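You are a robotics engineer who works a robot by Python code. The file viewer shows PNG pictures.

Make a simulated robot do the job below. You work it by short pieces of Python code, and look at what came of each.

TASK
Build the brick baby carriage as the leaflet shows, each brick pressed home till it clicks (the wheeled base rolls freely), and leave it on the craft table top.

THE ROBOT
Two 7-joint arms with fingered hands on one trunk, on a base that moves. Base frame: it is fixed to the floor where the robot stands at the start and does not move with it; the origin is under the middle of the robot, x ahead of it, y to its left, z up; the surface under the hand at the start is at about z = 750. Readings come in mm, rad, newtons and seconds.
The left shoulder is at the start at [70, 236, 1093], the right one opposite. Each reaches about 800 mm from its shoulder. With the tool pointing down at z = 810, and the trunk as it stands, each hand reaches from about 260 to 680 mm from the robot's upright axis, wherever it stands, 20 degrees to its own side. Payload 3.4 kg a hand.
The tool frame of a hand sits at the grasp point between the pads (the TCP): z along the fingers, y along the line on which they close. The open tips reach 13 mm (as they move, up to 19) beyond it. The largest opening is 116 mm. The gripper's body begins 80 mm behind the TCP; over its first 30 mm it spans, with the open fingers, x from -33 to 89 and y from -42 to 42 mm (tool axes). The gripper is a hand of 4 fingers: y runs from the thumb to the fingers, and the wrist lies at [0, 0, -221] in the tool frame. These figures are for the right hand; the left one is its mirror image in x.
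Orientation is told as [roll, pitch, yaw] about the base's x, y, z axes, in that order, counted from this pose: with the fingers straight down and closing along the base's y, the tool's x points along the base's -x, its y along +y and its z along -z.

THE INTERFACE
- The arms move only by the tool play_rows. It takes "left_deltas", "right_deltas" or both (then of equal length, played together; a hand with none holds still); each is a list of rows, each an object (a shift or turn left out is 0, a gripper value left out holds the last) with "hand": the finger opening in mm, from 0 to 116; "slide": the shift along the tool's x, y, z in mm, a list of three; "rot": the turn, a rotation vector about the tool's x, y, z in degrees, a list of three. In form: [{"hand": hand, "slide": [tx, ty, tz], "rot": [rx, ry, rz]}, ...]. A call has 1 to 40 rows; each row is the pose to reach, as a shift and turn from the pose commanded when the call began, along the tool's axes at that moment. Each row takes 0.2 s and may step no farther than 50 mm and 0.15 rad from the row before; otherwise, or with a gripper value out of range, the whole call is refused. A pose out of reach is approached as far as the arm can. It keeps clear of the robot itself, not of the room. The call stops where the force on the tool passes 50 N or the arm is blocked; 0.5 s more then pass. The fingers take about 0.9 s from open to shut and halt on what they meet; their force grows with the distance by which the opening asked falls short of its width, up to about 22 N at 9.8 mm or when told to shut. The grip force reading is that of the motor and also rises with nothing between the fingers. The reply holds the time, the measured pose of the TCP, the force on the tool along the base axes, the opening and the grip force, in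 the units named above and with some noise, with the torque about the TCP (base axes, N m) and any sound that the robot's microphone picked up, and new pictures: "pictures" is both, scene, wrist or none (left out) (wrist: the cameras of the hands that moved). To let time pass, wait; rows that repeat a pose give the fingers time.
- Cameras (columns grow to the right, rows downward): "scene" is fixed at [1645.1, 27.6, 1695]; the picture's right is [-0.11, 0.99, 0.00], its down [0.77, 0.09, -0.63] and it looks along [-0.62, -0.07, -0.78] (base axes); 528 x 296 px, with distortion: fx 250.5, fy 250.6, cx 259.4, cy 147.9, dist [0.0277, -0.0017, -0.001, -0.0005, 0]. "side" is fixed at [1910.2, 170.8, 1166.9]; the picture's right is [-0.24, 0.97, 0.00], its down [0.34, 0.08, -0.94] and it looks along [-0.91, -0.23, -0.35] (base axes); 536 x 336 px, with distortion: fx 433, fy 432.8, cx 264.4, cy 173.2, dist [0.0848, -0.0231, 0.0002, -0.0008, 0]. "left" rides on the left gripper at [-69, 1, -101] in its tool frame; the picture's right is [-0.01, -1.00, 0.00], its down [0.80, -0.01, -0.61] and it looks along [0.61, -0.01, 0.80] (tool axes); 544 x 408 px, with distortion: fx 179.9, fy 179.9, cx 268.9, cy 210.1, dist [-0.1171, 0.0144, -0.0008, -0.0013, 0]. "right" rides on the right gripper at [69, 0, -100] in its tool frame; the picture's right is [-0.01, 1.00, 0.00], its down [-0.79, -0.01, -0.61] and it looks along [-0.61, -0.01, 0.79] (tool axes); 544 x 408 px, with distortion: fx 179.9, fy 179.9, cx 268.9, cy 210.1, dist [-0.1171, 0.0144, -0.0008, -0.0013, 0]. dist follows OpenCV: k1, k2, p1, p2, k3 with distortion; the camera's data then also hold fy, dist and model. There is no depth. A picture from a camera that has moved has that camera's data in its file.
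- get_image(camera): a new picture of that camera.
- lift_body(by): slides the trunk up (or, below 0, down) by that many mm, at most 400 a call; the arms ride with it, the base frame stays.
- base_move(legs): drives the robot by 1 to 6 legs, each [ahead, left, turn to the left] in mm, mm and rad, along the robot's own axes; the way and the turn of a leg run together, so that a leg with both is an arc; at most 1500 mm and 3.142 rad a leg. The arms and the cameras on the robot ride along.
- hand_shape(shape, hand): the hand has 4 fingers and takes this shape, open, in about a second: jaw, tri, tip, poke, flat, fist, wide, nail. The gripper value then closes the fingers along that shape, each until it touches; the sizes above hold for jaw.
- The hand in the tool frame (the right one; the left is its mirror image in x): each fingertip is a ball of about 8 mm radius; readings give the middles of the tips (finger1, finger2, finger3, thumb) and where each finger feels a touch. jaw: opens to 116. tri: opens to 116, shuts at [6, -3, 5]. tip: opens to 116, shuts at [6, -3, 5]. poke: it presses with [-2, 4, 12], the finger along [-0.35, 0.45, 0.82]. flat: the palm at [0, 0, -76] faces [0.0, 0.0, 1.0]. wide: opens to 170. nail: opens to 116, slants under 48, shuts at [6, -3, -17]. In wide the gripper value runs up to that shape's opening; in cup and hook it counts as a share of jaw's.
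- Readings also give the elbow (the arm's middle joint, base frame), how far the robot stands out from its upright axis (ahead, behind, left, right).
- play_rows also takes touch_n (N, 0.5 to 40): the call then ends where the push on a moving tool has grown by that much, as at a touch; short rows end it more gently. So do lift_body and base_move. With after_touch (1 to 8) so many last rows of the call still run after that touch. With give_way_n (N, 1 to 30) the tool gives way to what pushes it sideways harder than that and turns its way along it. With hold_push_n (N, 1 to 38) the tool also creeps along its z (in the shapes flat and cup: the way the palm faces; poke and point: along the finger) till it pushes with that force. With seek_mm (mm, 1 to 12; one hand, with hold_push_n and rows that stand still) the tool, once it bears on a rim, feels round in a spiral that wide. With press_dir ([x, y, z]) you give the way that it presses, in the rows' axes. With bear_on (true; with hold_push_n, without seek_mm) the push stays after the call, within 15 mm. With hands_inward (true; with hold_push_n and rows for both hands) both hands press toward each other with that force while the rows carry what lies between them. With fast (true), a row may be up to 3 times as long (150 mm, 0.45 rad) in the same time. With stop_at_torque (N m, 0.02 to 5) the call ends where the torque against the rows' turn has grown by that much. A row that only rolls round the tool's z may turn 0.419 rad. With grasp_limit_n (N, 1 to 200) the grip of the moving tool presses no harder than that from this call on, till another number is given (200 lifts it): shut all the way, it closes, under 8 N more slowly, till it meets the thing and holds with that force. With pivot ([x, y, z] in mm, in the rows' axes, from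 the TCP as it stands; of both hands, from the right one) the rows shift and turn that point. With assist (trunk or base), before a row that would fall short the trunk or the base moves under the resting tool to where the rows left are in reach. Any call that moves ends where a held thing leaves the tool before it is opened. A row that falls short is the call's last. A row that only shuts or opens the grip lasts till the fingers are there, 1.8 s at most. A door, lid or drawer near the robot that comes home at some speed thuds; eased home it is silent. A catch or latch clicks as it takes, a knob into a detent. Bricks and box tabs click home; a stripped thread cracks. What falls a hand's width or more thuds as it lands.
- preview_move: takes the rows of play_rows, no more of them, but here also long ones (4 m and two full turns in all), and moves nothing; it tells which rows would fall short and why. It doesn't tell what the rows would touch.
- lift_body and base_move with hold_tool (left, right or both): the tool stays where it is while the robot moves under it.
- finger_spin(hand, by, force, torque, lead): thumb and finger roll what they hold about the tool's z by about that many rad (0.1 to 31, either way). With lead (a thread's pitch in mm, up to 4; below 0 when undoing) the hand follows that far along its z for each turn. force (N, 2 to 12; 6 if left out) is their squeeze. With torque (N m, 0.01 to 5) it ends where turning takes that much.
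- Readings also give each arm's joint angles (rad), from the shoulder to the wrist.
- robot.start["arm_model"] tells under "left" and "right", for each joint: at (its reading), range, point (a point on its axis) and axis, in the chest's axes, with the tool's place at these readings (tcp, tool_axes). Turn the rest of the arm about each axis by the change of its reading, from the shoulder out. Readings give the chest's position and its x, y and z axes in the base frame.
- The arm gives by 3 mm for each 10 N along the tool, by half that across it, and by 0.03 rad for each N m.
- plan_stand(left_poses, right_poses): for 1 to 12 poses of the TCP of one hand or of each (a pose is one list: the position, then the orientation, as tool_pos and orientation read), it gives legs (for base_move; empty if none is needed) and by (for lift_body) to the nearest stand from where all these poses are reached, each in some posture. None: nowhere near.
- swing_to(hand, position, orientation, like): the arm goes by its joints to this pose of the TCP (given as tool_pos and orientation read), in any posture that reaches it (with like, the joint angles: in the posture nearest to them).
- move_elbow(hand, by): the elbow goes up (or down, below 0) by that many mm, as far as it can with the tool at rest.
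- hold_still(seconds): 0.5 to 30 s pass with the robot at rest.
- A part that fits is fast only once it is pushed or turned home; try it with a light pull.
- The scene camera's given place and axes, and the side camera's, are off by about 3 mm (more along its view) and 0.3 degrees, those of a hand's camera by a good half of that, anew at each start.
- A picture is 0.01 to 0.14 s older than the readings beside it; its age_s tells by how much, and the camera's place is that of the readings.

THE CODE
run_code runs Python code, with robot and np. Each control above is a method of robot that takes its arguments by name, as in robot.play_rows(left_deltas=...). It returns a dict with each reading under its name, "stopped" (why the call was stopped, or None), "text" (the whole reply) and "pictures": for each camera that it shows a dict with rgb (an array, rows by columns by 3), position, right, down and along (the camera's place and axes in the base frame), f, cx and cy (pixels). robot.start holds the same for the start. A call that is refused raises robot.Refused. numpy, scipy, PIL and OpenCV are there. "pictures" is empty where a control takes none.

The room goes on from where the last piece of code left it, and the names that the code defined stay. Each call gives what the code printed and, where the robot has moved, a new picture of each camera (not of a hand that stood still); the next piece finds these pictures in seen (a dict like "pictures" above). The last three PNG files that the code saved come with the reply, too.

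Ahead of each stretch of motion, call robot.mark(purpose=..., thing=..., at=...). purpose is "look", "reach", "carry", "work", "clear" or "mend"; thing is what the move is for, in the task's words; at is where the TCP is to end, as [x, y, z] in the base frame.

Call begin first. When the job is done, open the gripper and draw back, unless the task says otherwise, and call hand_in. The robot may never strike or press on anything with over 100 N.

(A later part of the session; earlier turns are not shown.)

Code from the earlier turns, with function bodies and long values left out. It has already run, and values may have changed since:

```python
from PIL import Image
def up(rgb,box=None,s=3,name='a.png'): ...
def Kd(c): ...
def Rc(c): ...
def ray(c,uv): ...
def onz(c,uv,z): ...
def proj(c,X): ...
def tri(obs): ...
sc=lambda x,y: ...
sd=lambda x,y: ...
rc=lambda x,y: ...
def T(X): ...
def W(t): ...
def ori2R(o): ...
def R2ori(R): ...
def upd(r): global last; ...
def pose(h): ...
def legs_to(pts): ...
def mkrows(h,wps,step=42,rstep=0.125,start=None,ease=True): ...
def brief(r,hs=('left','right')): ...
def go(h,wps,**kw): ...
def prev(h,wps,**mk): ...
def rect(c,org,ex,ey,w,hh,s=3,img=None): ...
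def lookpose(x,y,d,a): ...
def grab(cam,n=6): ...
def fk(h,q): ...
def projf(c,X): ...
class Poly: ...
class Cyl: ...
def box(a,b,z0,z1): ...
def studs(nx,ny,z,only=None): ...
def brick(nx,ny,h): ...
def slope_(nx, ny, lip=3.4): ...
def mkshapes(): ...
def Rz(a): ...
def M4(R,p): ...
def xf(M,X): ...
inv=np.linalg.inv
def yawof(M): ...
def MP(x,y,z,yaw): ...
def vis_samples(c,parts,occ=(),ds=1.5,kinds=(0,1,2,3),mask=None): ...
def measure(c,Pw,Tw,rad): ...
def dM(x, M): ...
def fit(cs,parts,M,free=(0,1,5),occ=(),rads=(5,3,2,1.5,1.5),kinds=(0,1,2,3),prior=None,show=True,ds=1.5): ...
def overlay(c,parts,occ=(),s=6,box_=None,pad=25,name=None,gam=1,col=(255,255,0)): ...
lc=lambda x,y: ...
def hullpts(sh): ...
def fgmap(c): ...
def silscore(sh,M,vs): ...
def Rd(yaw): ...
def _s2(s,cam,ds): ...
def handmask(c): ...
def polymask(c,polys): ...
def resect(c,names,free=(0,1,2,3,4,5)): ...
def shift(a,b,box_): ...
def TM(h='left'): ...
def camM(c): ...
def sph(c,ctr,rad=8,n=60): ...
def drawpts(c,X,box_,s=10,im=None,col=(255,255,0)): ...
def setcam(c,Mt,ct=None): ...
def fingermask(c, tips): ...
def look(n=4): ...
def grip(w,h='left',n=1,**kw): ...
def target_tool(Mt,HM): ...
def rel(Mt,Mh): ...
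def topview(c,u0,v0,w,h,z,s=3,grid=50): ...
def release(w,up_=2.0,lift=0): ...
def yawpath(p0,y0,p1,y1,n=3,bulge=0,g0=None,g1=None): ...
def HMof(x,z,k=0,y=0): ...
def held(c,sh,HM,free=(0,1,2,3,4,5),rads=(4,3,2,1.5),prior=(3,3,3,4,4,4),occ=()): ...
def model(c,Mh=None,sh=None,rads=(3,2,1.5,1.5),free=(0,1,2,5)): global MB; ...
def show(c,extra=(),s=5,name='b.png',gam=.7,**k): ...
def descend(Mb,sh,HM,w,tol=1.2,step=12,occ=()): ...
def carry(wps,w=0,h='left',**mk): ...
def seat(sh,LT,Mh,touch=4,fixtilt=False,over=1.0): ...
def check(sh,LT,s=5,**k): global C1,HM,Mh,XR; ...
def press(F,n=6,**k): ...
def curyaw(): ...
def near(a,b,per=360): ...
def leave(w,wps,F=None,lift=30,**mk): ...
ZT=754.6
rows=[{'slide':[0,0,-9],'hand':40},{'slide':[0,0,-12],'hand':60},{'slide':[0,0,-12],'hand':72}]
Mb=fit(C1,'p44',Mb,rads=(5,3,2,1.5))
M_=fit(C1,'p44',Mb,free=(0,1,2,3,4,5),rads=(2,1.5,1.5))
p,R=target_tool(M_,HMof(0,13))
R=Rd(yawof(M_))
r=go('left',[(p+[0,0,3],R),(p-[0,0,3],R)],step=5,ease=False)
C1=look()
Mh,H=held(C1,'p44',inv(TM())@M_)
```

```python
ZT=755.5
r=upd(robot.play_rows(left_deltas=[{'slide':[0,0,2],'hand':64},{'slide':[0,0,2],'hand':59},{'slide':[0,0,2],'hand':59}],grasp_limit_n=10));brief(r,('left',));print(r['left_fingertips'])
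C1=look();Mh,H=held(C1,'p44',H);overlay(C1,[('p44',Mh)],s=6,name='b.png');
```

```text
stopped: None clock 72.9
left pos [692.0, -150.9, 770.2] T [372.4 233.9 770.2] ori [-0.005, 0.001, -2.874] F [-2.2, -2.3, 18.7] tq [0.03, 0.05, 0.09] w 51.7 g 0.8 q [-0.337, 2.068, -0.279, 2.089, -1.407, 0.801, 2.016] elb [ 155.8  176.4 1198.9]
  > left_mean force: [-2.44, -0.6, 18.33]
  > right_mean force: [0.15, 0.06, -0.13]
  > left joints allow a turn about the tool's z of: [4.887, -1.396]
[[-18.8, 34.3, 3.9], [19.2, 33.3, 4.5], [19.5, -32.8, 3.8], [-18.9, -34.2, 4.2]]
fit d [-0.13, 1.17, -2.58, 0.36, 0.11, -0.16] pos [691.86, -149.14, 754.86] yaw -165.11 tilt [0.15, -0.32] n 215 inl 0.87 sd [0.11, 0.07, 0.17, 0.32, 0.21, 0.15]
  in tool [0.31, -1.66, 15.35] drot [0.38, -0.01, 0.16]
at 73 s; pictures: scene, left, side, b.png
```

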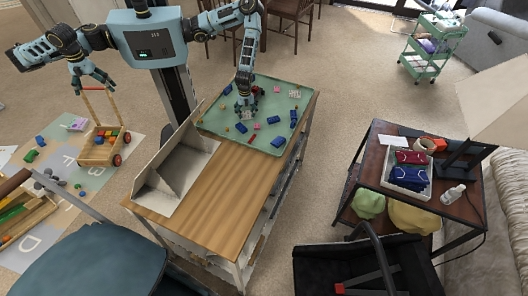

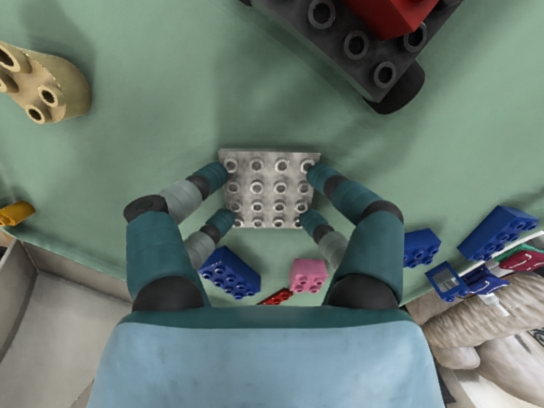

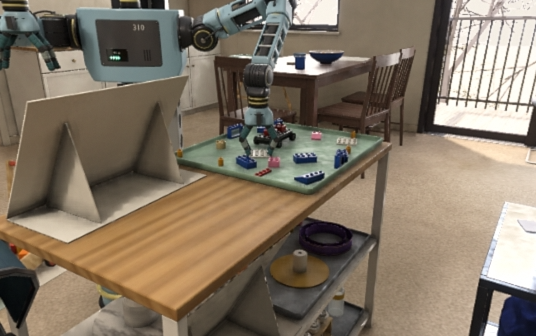

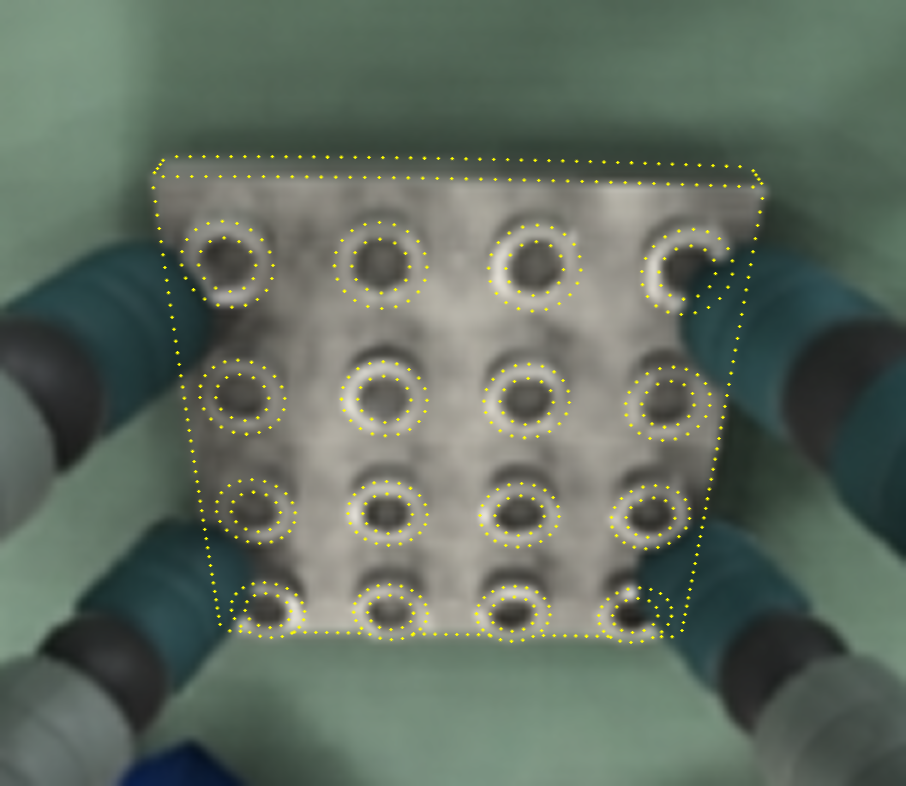

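```python
rows=[{'slide':[0,0,-6],'hand':60},{'slide':[0,0,-8],'hand':72},{'slide':[0,0,-8],'hand':72},{'slide':[0,1.0*0,-4],'hand':72},{'slide':[0,0,-1],'hand':72},{'slide':[0,0,-1],'hand':72}]
r=upd(robot.play_rows(left_deltas=rows));brief(r,('left',));print(r['left_fingertips'])
C1=look();Mh,H=held(C1,'p44',HMof(0,13))
r=upd(robot.play_rows(left_deltas=[{'hand':66},{'hand':61},{'hand':61}],grasp_limit_n=3));brief(r,('left',));print(r['left_fingertips'])
C1=look();Mh,H=held(C1,'p44',H);overlay(C1,[('p44',Mh)],s=5,name='b.png');
```

```text
stopped: None clock 74.3
left pos [692.2, -148.7, 768.6] T [371.9 236.  768.6] ori [0.0, 0.0, -2.878] F [-0.6, 0.2, 7.3] tq [-0.05, 0.0, 0.03] w 70.5 g 0.1 q [-0.335, 2.061, -0.284, 2.086, -1.408, 0.796, 2.007] elb [ 157.9  175.7 1198.9]
  > left joints allow a turn about the tool's z of: [4.887, -1.396]
[[-18.6, 45.3, 3.4], [18.5, 43.8, 4.4], [18.5, -43.8, 4.3], [-19.1, -43.8, 4.0]]
fit d [0.3, 0.62, 0.26, -0.08, -0.05, -0.51] pos [692.5, -148.08, 755.86] yaw -165.41 tilt [-0.05, 0.08] n 301 inl 0.89 sd [0.08, 0.04, 0.11, 0.22, 0.17, 0.09]
  in tool [0.45, -0.53, 12.74] drot [-0.09, 0.03, 0.51]
stopped: None clock 75.5
left pos [691.9, -148.9, 769.6] T [371.7 235.7 769.6] ori [-0.004, -0.001, -2.877] F [-0.1, -0.8, 8.9] tq [-0.08, 0.02, -0.01] w 60.6 g 0.2 q [-0.337, 2.065, -0.281, 2.087, -1.407, 0.799, 2.009] elb [ 157.9  175.7 1198.9]
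  > left_mean force: [-1.78, -0.38, 11.77]
  > right_mean force: [0.06, -0.1, 0.16]
  > left joints allow a turn about the tool's z of: [4.887, -1.396]
[[-19.2, 37.9, 4.3], [19.0, 37.1, 3.7], [18.4, -37.9, 5.0], [-19.2, -38.9, 4.9]]
fit d [-0.18, 0.04, -0.76, -0.25, -0.25, 0.07] pos [691.99, -148.19, 756.1] yaw -165.28 tilt [-0.19, 0.12] n 258 inl 0.89 sd [0.09, 0.05, 0.13, 0.26, 0.18, 0.13]
  in tool [0.29, -0.61, 13.5] drot [-0.31, 0.18, -0.07]
at 76 s; pictures: scene, left, side, b.png
```

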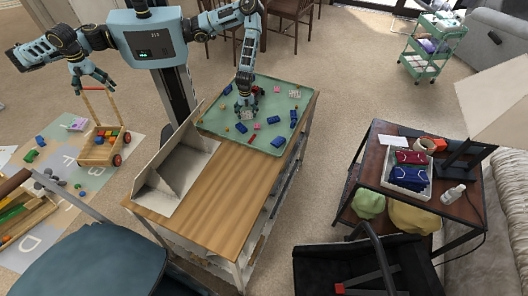

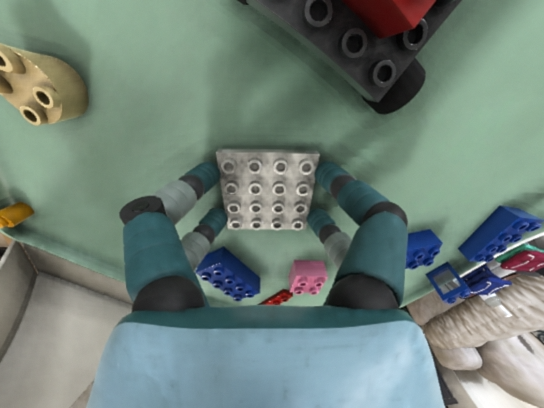

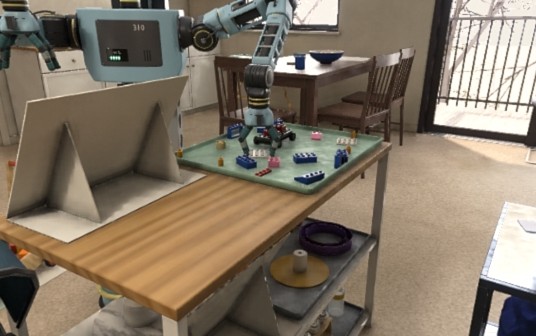

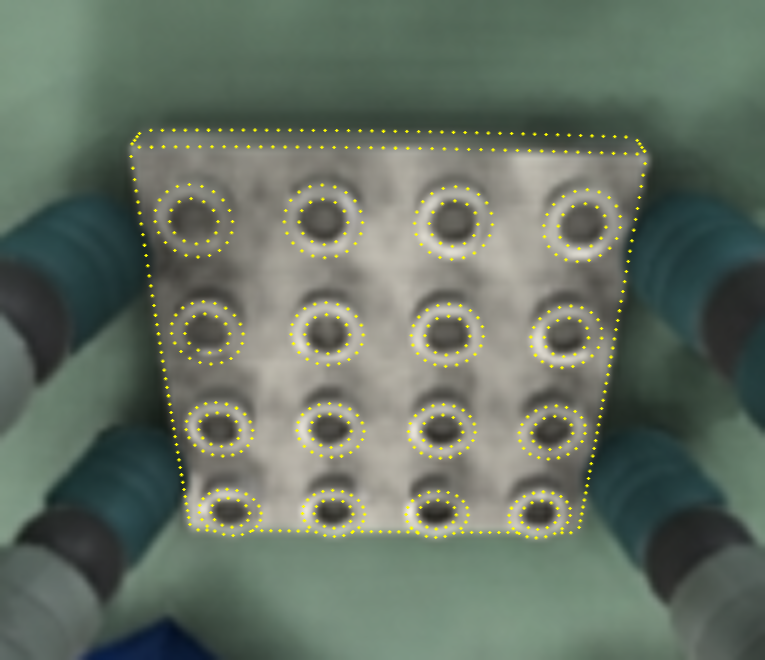

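```python
r=upd(robot.play_rows(left_deltas=[{'slide':[0,0,-1.8]},{'slide':[0,0,-1.8],'hand':57},{'slide':[0,0,-1.8],'hand':57},{'slide':[0,0,-1.8],'hand':57}],grasp_limit_n=4));brief(r,('left',));print(r['left_fingertips'])
C1=look();Mh,H=held(C1,'p44',H);overlay(C1,[('p44',Mh)],s=5,name='b.png');
```

```text
stopped: None clock 76.7
left pos [691.5, -149.4, 771.6] T [371.5 235.1 771.6] ori [-0.004, -0.002, -2.877] F [-0.3, -1.0, 9.7] tq [0.0, 0.04, 0.0] w 55.1 g 1.1 q [-0.326, 2.068, -0.286, 2.089, -1.4, 0.803, 2.005] elb [ 158.2  173.6 1199.2]
  > left_mean force: [-1.53, -0.21, 14.41]
  > right_mean force: [-0.26, -0.05, -0.1]
  > left joints allow a turn about the tool's z of: [4.887, -1.396]
[[-19.2, 34.6, 4.8], [19.0, 34.6, 3.8], [18.6, -34.9, 5.1], [-19.1, -35.5, 6.0]]
fit d [0.18, -0.16, -2.57, -0.11, 0.27, 0.13] pos [691.76, -148.85, 755.53] yaw -165.14 tilt [0.14, 0.24] n 233 inl 0.90 sd [0.1, 0.06, 0.16, 0.29, 0.2, 0.14]
  in tool [0.42, -0.4, 16.07] drot [-0.03, -0.29, -0.13]
at 77 s; pictures: scene, left, side, b.png
```

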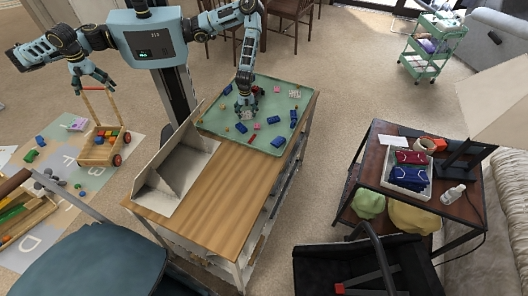

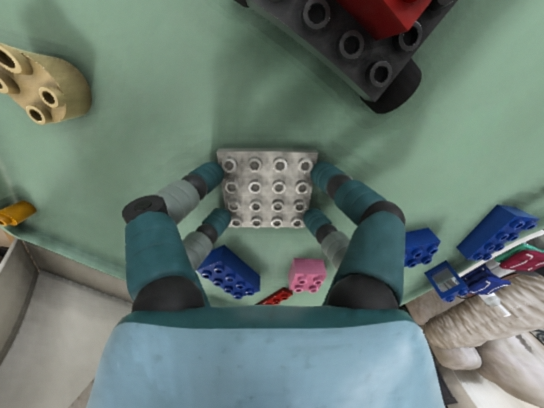

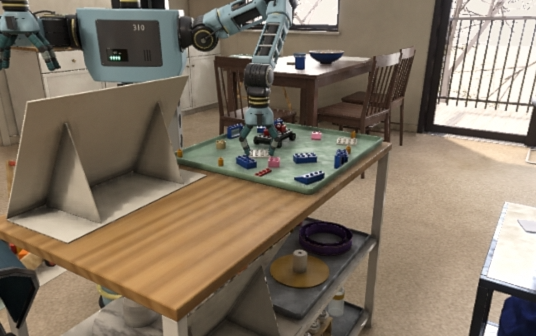

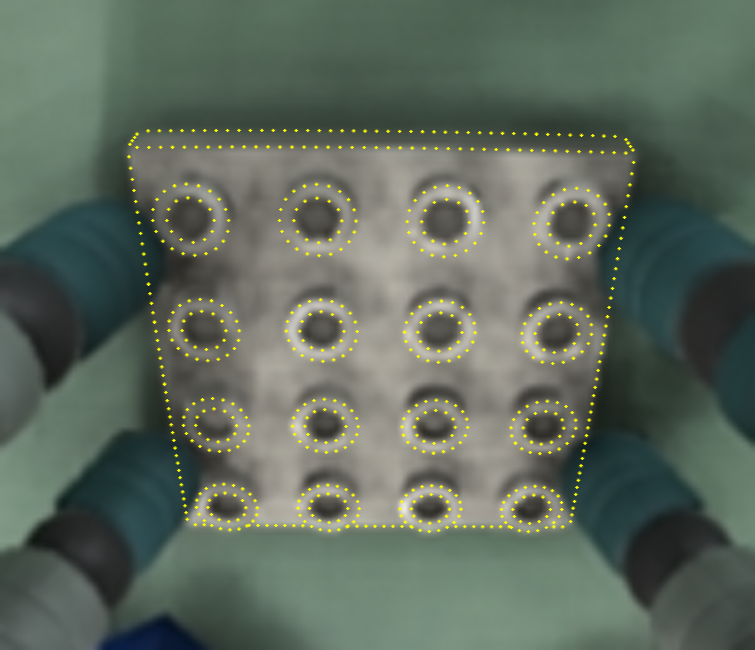

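```python
r=upd(robot.play_rows(left_deltas=[{'slide':[0,0,1],'hand':60.5},{'slide':[0,0,2],'hand':60.5},{'slide':[0,0,2],'hand':60.5}]));brief(r,('left',));print(r['left_fingertips'])
C1=look();Mh,H=held(C1,'p44',HMof(0,14))
```

```text
stopped: None clock 77.4
left pos [692.6, -148.8, 769.8] T [372.3 236.  769.8] ori [-0.002, -0.001, -2.877] F [-1.2, 0.5, 14.2] tq [-0.12, 0.0, 0.0] w 60.5 g 0.0 q [-0.333, 2.065, -0.284, 2.089, -1.407, 0.798, 2.009] elb [ 157.8  172.8 1201.9]
  > left joints allow a turn about the tool's z of: [4.887, -1.396]
[[-18.7, 38.5, 4.0], [18.9, 37.8, 4.9], [19.4, -39.4, 4.5], [-19.2, -38.1, 5.0]]
fit d [0.53, 0.66, 0.63, -0.33, 0.1, 0.25] pos [693.11, -148.11, 756.43] yaw -164.59 tilt [0.18, 0.23] n 247 inl 0.86 sd [0.09, 0.05, 0.14, 0.26, 0.18, 0.12]
  in tool [0.68, -0.5, 13.37] drot [-0.29, -0.18, -0.25]
at 78 s; pictures: scene, left, side
```

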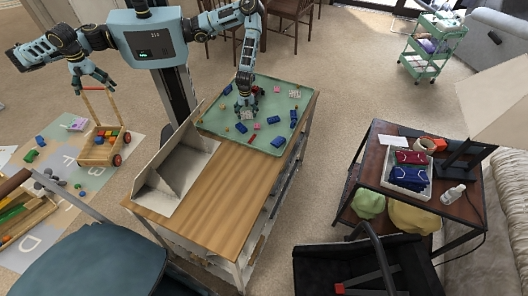

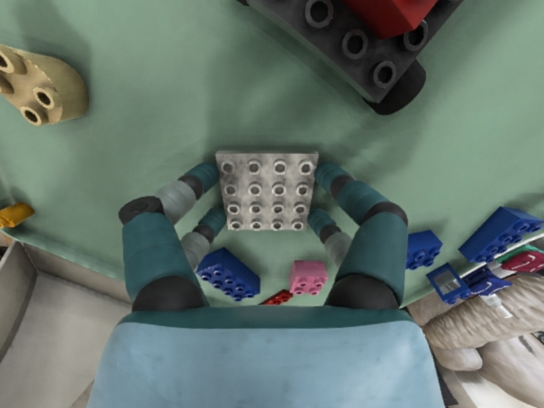

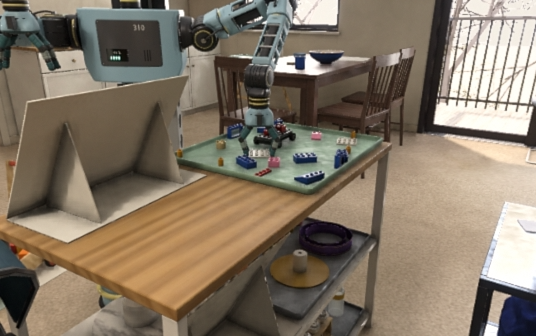

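```python
r=upd(robot.play_rows(left_deltas=[{'slide':[0,0,-3]},{'slide':[0,0,-5]},{'slide':[0,0,-7]},{'slide':[0,0,-10]}]));brief(r,('left',));print(r['left_fingertips'])
C1=look();Mh,H=held(C1,'p44',HMof(0,16),prior=(3,3,8,4,4,4),rads=(5,4,3,2,1.5));overlay(C1,[('p44',Mh)],s=5,name='b.png');
up(C1['rgb'].astype(np.uint8),(130,140,270,260),10,'a.png')
```

```text
stopped: None clock 78.8
left pos [692.2, -148.0, 774.7] T [371.7 236.7 774.7] ori [-0.002, -0.002, -2.875] F [-1.0, 0.1, -0.8] tq [-0.01, 0.02, 0.01] w 60.4 g 0.1 q [-0.297, 2.077, -0.305, 2.098, -1.388, 0.806, 1.997] elb [ 155.3  170.7 1203.9]
  > left joints allow a turn about the tool's z of: [4.887, -1.047]
[[-18.7, 38.5, 4.0], [18.9, 37.8, 4.2], [19.4, -39.4, 4.5], [-19.2, -38.1, 5.0]]
fit d [1.13, -0.32, -3.73, -0.05, -0.6, 0.31] pos [693.29, -148.29, 754.97] yaw -164.42 tilt [-0.46, -0.03] n 281 inl 0.90 sd [0.08, 0.05, 0.14, 0.26, 0.19, 0.11]
  in tool [1.01, 0.61, 19.73] drot [-0.21, 0.56, -0.31]
at 79 s; pictures: scene, left, side, b.png, a.png
```

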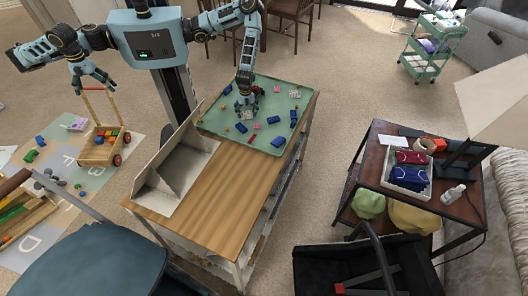

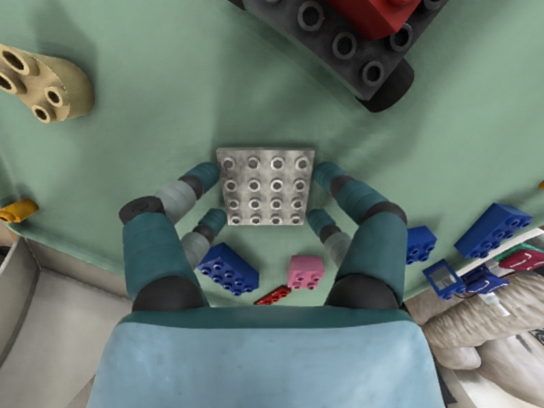

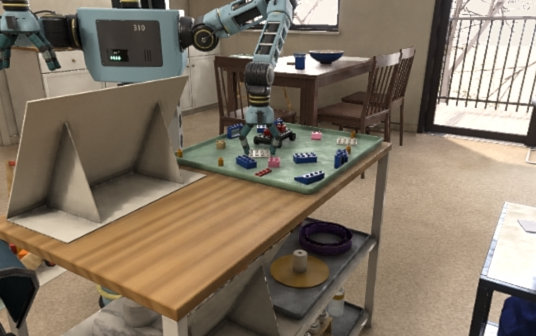

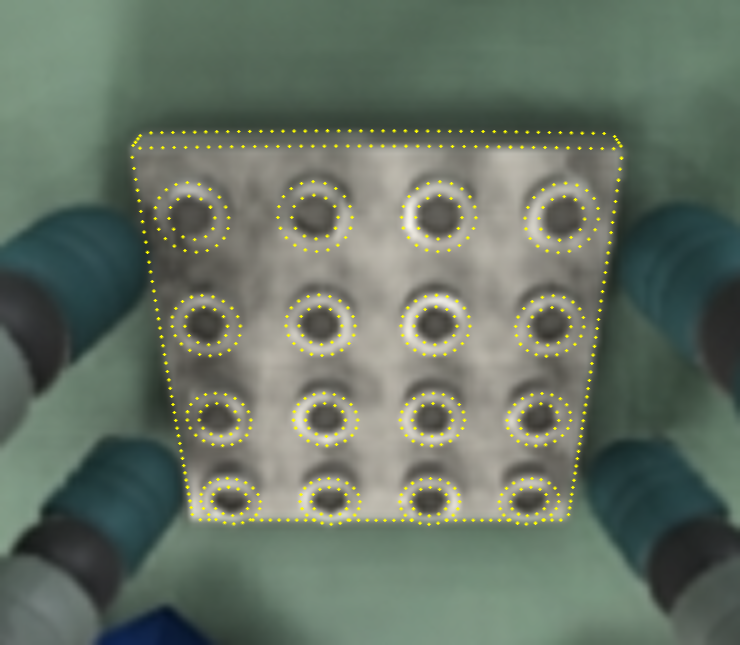

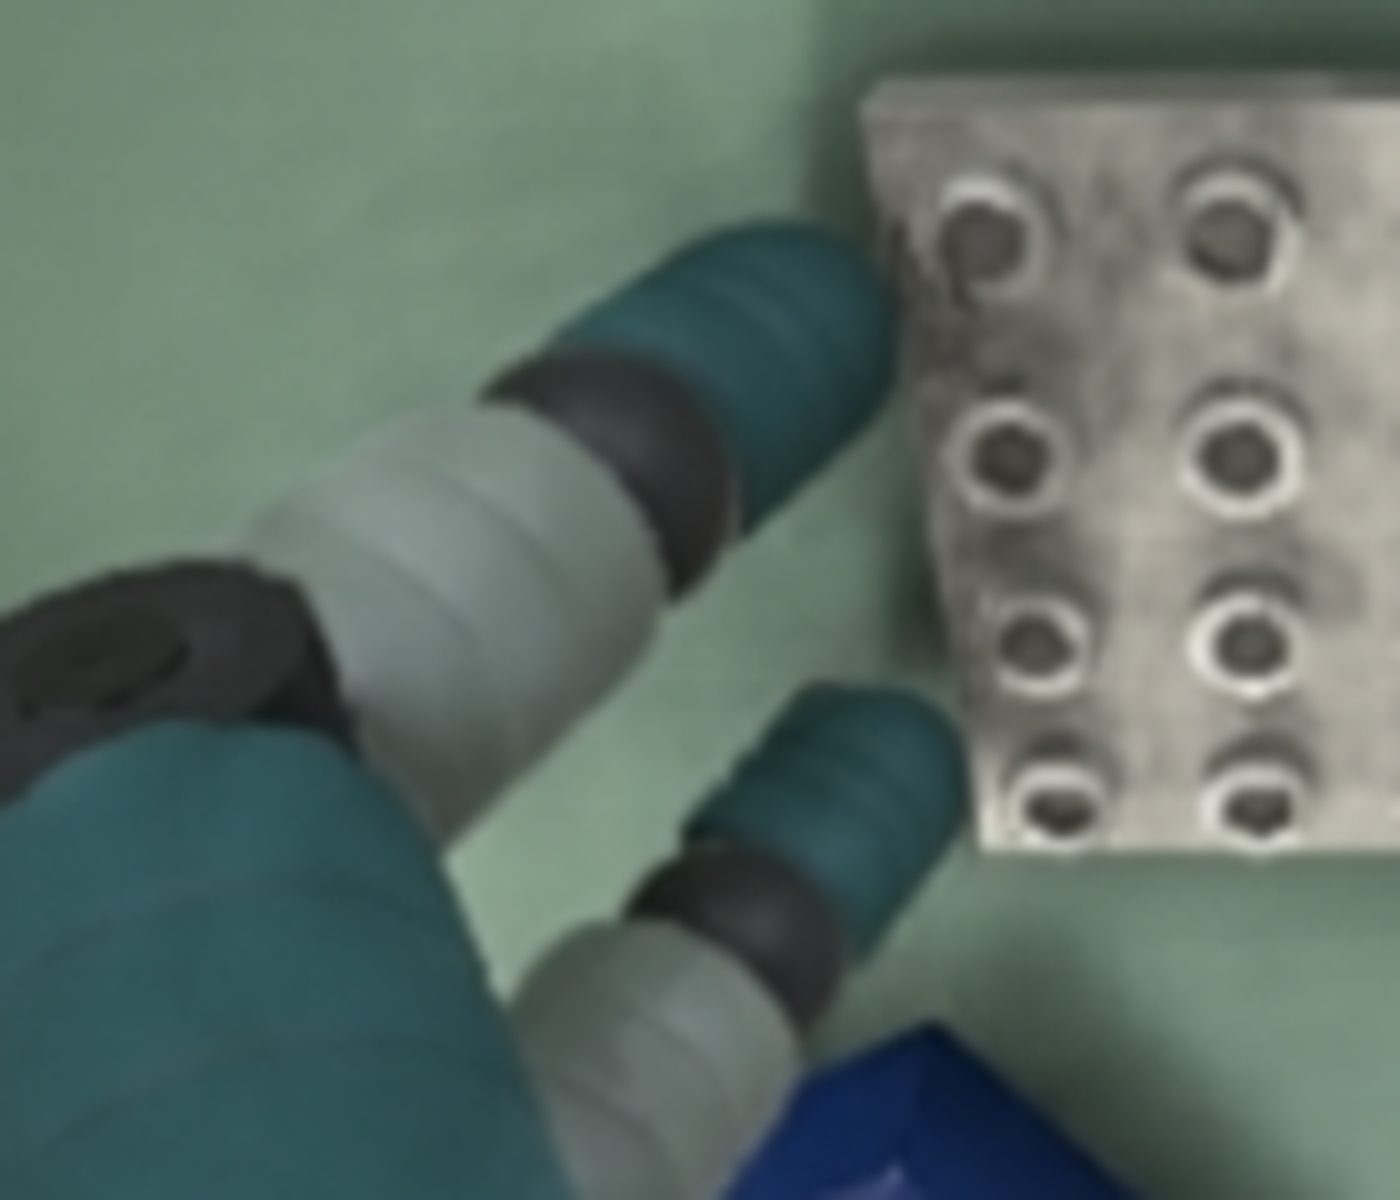

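```python
r=upd(robot.play_rows(left_deltas=[{'slide':[0.5,0.3,-2],'hand':57},{'slide':[0.5,0.3,-2],'hand':57},{'slide':[0.5,0.3,-2],'hand':57},{'slide':[0.5,0.3,3]},{'slide':[0.5,0.3,7]},{'slide':[0.5,0.3,10.5]},{'slide':[0.5,0.3,10.5]}],grasp_limit_n=200));brief(r,('left',));print(r['left_fingertips'])
C1=look();Mh,H=held(C1,'p44',HMof(0,14))
```

```text
stopped: None clock 80.3
left pos [691.8, -149.5, 769.1] T [371.8 235.1 769.1] ori [-0.004, -0.001, -2.877] F [-0.3, 0.2, 10.9] tq [0.0, 0.04, 0.01] w 58.6 g 0.1 q [-0.339, 2.061, -0.279, 2.082, -1.41, 0.801, 2.009] elb [ 157.4  172.5 1199.4]
  > left joints allow a turn about the tool's z of: [4.887, -1.396]
[[-18.7, 38.5, 4.0], [18.9, 37.8, 4.2], [18.9, -38.8, 4.2], [-18.0, -37.7, 4.5]]
fit d [0.11, 0.24, 0.58, -0.19, -0.33, 0.4] pos [691.88, -149.21, 755.68] yaw -164.44 tilt [-0.22, -0.02] n 239 inl 0.87 sd [0.1, 0.05, 0.14, 0.25, 0.18, 0.12]
  in tool [0.17, -0.21, 13.42] drot [-0.27, 0.27, -0.4]
at 80 s; pictures: scene, left, side
```

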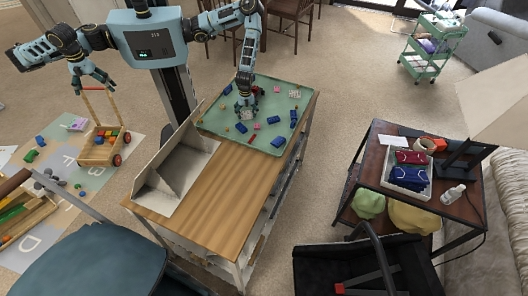

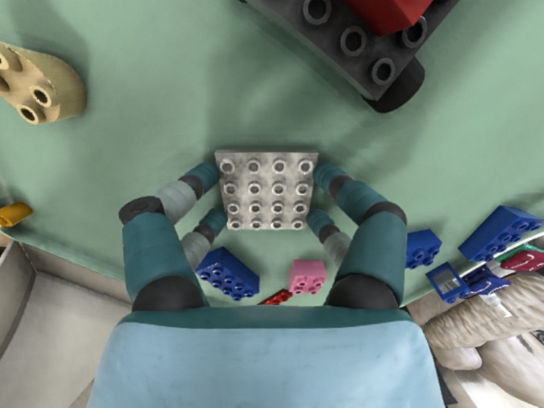

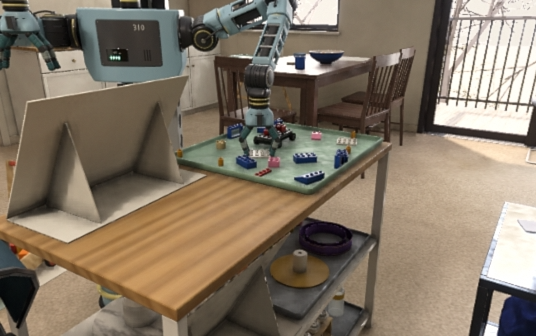

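```python
r=upd(robot.play_rows(left_deltas=[{'slide':[0,0,-3]},{'slide':[0,0,-5]},{'slide':[0,0,-7]},{'slide':[0,0,-10]}]));brief(r,('left',));print(r['left_fingertips'])
C1=look();Mh,H=held(C1,'p44',HMof(0,17),prior=(3,3,8,4,4,4),rads=(5,4,3,2,1.5))
Image.fromarray(drawpts(C1,np.vstack([sph(C1,xf(C1['TM'],t))[0] for t in C1['tips']]),(170,130,360,250),7)).save('a.png')
```

```text
stopped: None clock 81.5
left pos [691.9, -147.6, 773.6] T [371.3 237.  773.6] ori [0.001, -0.002, -2.877] F [0.3, 0.5, -0.4] tq [0.01, -0.01, 0.02] w 57.3 g 0.1 q [-0.305, 2.072, -0.3, 2.094, -1.393, 0.806, 2.0] elb [ 154.   172.  1201.6]
  > left joints allow a turn about the tool's z of: [4.887, -1.047]
[[-19.5, 36.9, 5.5], [18.9, 37.1, 3.9], [18.7, -36.7, 3.4], [-18.7, -35.0, 4.5]]
fit d [0.49, -0.2, -0.85, -0.09, -0.57, 0.41] pos [692.36, -147.82, 755.75] yaw -164.43 tilt [-0.48, 0.18] n 261 inl 0.92 sd [0.09, 0.05, 0.15, 0.26, 0.19, 0.12]
  in tool [0.42, 0.32, 17.85] drot [-0.24, 0.53, -0.41]
at 81 s; pictures: scene, left, side, a.png
```

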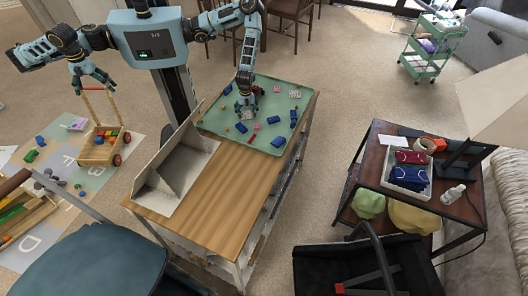

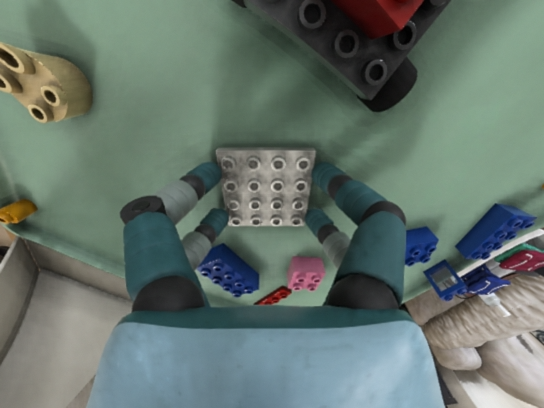

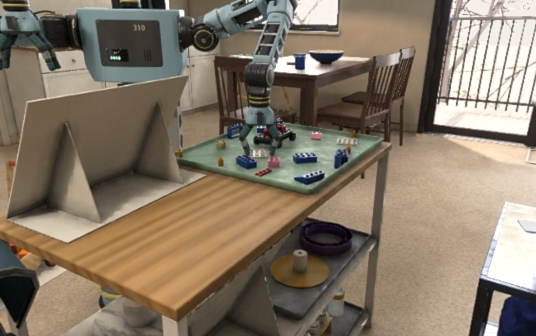

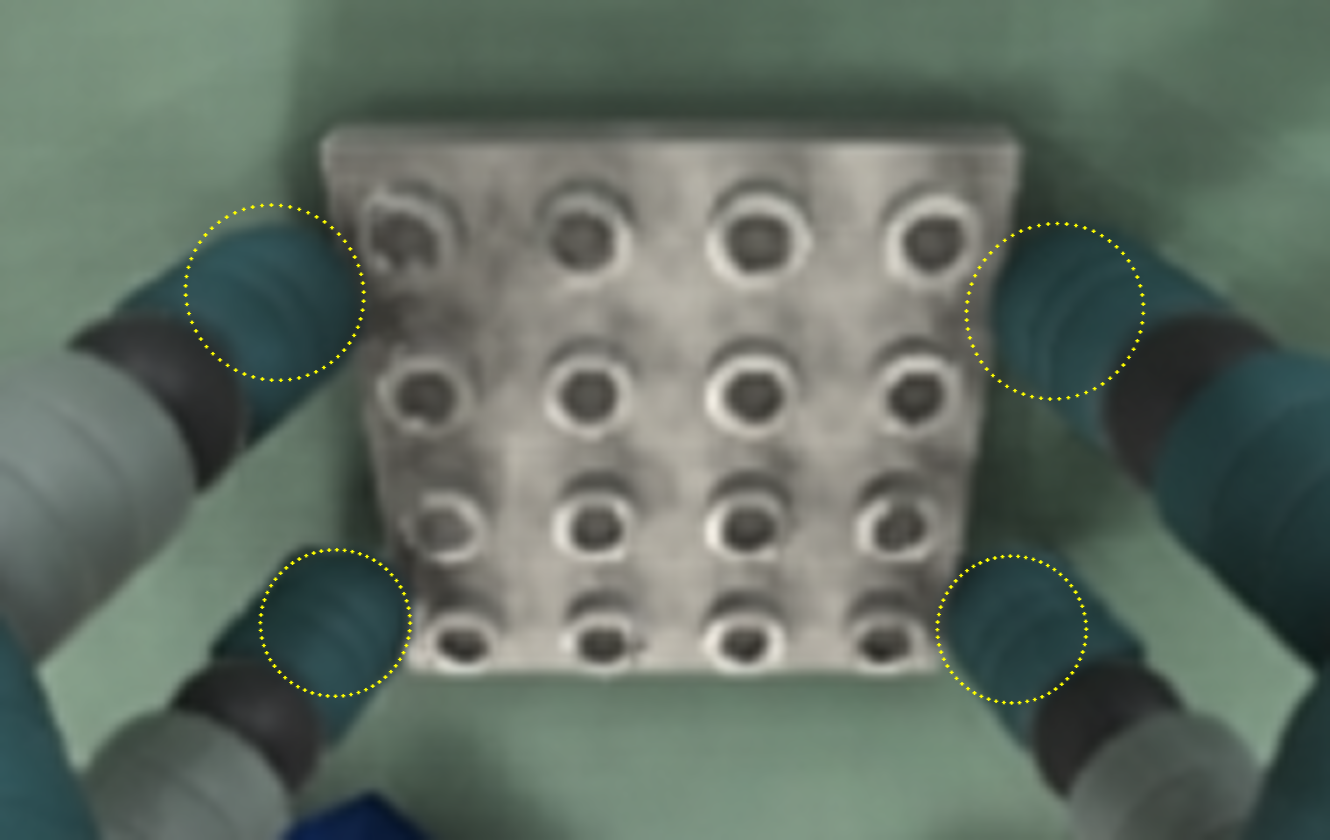

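```python
r=upd(robot.play_rows(left_deltas=[{'slide':[0,0,2],'hand':64},{'slide':[0,0,6],'hand':64},{'slide':[0,0,10],'hand':64},{'slide':[0,0,13],'hand':64}]));brief(r,('left',));print(r['left_fingertips'])
C1=look();Mh,H=held(C1,'p44',HMof(0,13))
r=upd(robot.play_rows(left_deltas=[{'hand':54},{'hand':54}],grasp_limit_n=6));brief(r,('left',));print(r['left_fingertips'])
C1=look();Mh,H=held(C1,'p44',HMof(0,14))
```

```text
stopped: None clock 82.6
left pos [692.4, -149.8, 768.6] T [372.4 235.  768.6] ori [-0.004, 0.0, -2.876] F [-0.3, 0.2, 14.0] tq [-0.05, 0.08, 0.0] w 63.7 g 0.0 q [-0.344, 2.058, -0.276, 2.08, -1.412, 0.803, 2.009] elb [ 155.5  177.2 1197.2]
  > left_touch: [[-18.9, 44.0, 12.1], [19.1, 43.3, 11.7], [18.9, -43.9, 13.0], [-19.2, -44.3, 13.1]]
  > left joints allow a turn about the tool's z of: [4.887, -1.396]
[[-18.9, 39.5, 3.7], [18.7, 40.6, 3.8], [19.2, -39.0, 4.1], [-19.2, -39.9, 4.0]]
fit d [0.72, 0.77, 0.12, -0.26, -0.45, -0.01] pos [693.1, -148.98, 755.72] yaw -164.80 tilt [-0.38, 0.03] n 258 inl 0.86 sd [0.09, 0.04, 0.14, 0.23, 0.18, 0.11]
  in tool [0.89, -0.55, 12.88] drot [-0.36, 0.36, 0.01]
stopped: None clock 83.8
left pos [692.6, -149.7, 770.0] T [372.6 235.2 770. ] ori [-0.006, 0.003, -2.874] F [-1.2, -0.2, 16.2] tq [-0.01, 0.1, 0.03] w 51.5 g 0.0 q [-0.339, 2.061, -0.278, 2.084, -1.412, 0.805, 2.016] elb [ 155.6  178.2 1196.9]
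  > left_mean force: [-2.28, -0.79, 22.8]
  > right_mean force: [0.06, -0.16, -0.15]
  > left joints allow a turn about the tool's z of: [4.887, -1.396]
[[-18.8, 32.9, 4.1], [18.6, 32.9, 3.4], [18.8, -33.3, 3.9], [-18.7, -34.5, 5.4]]
fit d [0.46, 0.36, -1.08, -0.48, -0.19, -0.15] pos [693.08, -149.25, 754.92] yaw -164.81 tilt [-0.27, 0.1] n 203 inl 0.86 sd [0.12, 0.07, 0.19, 0.32, 0.22, 0.15]
  in tool [0.54, -0.22, 15.08] drot [-0.52, 0.06, 0.14]
at 84 s; pictures: scene, left, side
```

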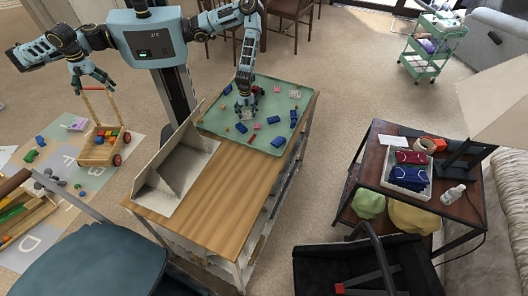

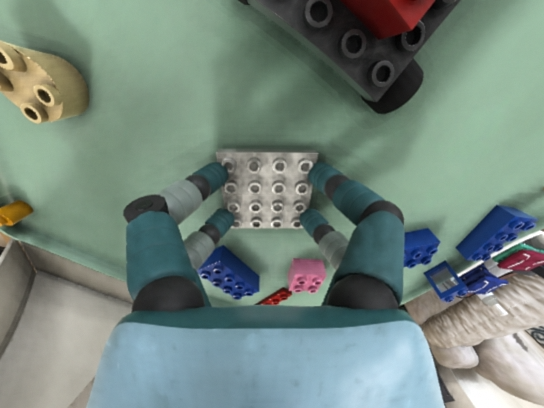

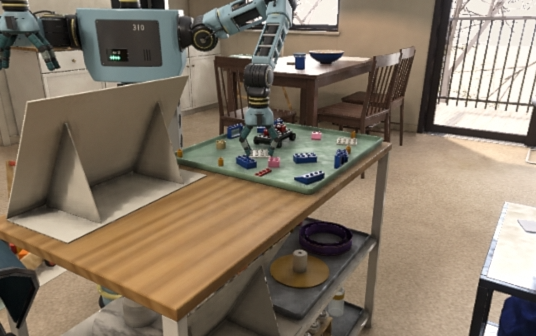

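```python
r=upd(robot.play_rows(left_deltas=[{'slide':[0,0,-6]},{'slide':[0,0,-12]},{'slide':[0,0,-12]}]));brief(r,('left',));print(r['left_fingertips'])
C1=look();Mh,H=held(C1,'p44',HMof(0,19),prior=(3,3,8,4,4,4),rads=(5,4,3,2,1.5))
if H[2,3]>17.5:
    d=H[2,3]-13+7
    r=upd(robot.play_rows(left_deltas=[{'slide':[H[0,3],H[1,3],d*k/4]} for k in(1,2,3,4,4)]));brief(r,('left',));print(r['left_fingertips'])
    C1=look();Mh,H=held(C1,'p44',HMof(0,14))
```

```text
stopped: None clock 85.1
left pos [692.5, -149.5, 774.2] T [372.4 235.3 774.2] ori [0.0, -0.001, -2.877] F [-0.5, -0.6, 2.3] tq [-0.05, 0.01, -0.02] w 53.2 g 0.0 q [-0.307, 2.07, -0.297, 2.096, -1.395, 0.808, 2.002] elb [ 156.   175.1 1201.8]
  > left joints allow a turn about the tool's z of: [4.887, -1.047]
[[-19.3, 33.7, 4.3], [19.3, 34.2, 5.3], [19.1, -33.8, 4.3], [-18.9, -34.9, 4.2]]
fit d [0.31, 0.33, 0.44, 0.07, 0.11, 0.22] pos [692.79, -149.17, 755.64] yaw -164.62 tilt [0.16, -0.06] n 220 inl 0.84 sd [0.11, 0.08, 0.19, 0.34, 0.22, 0.15]
  in tool [0.38, -0.24, 18.56] drot [0.1, -0.09, -0.22]
stopped: stopped in row 1 (left hand): the held thing left the tool; the commanded pose is now the measured one clock 85.7
left pos [691.2, -149.3, 774.7] T [371.1 235.1 774.7] ori [0.0, -0.001, -2.875] F [-0.4, 0.3, 0.1] tq [-0.01, 0.0, 0.01] w 53.5 g 0.1 q [-0.3, 2.072, -0.302, 2.096, -1.393, 0.81, 2.0] elb [ 152.8  172.4 1200.1]
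  > left joints allow a turn about the tool's z of: [4.887, -1.047]
  > stopped in row 1 (left hand): the held thing left the tool; the commanded pose is now the measured one
[[-19.5, 35.0, 3.5], [18.6, 35.2, 5.1], [19.1, -33.8, 4.3], [-18.9, -34.9, 4.2]]
fit d [0.63, -0.2, -4.76, -0.16, -0.06, 0.22] pos [691.82, -149.51, 755.94] yaw -164.50 tilt [-0.01, 0.18] n 229 inl 0.88 sd [0.1, 0.06, 0.17, 0.3, 0.2, 0.14]
  in tool [0.56, 0.36, 18.76] drot [-0.17, 0.02, -0.22]
at 86 s; pictures: scene, left, side
```

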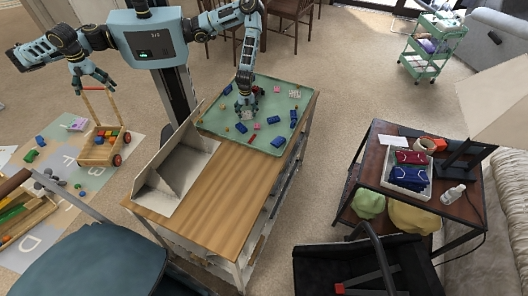

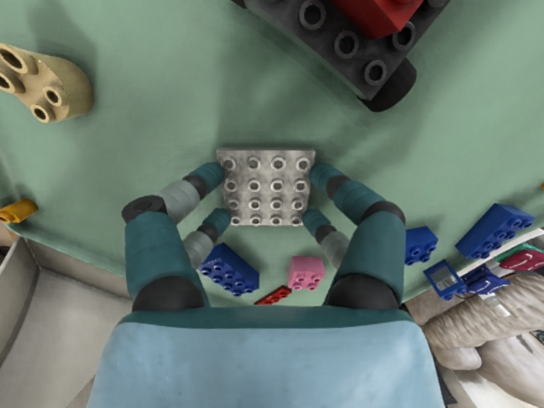

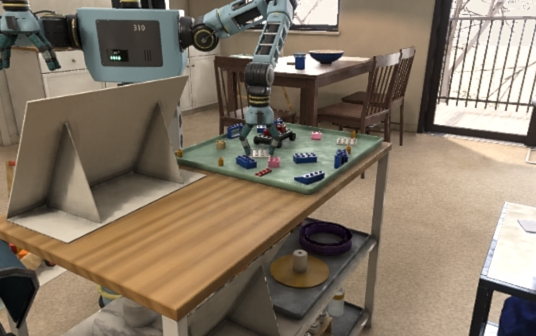

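```python
p0,R0_=pose('left')
r=go('left',[(p0+[0,0,25],R0_)],step=13)
r=upd(robot.hand_shape(shape='nail',hand='left'));brief(r,('left',));print(r['left_fingertips'])
r=upd(robot.play_rows(left_deltas=[{'hand':30},{'hand':30}],grasp_limit_n=5));brief(r,('left',));print(r['left_fingertips'])
C1=look()
Image.fromarray(drawpts(C1,np.vstack([sph(C1,xf(C1['TM'],t))[0] for t in C1['tips']]),(160,120,380,300),7)).save('a.png')
```

```text
stopped: None clock 86.7
left pos [692.3, -148.3, 797.1] T [371.9 236.4 797.1] ori [-0.002, 0.001, -2.875] F [-0.5, 0.0, 0.6] tq [0.03, -0.03, 0.0] w 53.5 g 0.0 q [-0.202, 2.107, -0.339, 2.121, -1.328, 0.846, 1.965] elb [ 149.4  161.8 1215.9]
  > left joints allow a turn about the tool's z of: [4.887, -1.396]
stopped: None clock 87.6
left pos [692.3, -148.1, 797.0] T [371.8 236.6 797. ] ori [-0.002, -0.001, -2.875] F [-0.2, 0.6, -0.1] tq [-0.01, -0.06, 0.0] w 113.3 g 0.1 q [-0.204, 2.107, -0.339, 2.119, -1.328, 0.848, 1.963] elb [ 149.4  161.8 1215.9]
[[-18.6, 61.9, 5.0], [19.1, 63.7, 5.0], [19.0, -64.4, 4.8], [-18.8, -64.1, 5.3]]
stopped: None clock 89.5
left pos [692.3, -148.2, 796.9] T [371.8 236.5 796.9] ori [-0.002, -0.001, -2.875] F [-0.1, -0.3, -0.3] tq [0.0, 0.0, -0.01] w 30.7 g 0.1 q [-0.204, 2.107, -0.339, 2.119, -1.328, 0.848, 1.963] elb [ 149.4  161.8 1215.9]
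  > left_mean force: [0.18, 0.12, -0.09]
  > right_mean force: [0.06, -0.07, -0.04]
  > left joints allow a turn about the tool's z of: [4.887, -1.396]
[[-18.6, 22.8, -17.1], [19.2, 23.9, -16.6], [18.3, -22.6, -17.9], [-18.7, -22.6, -17.8]]
at 90 s; pictures: scene, left, side, a.png
```

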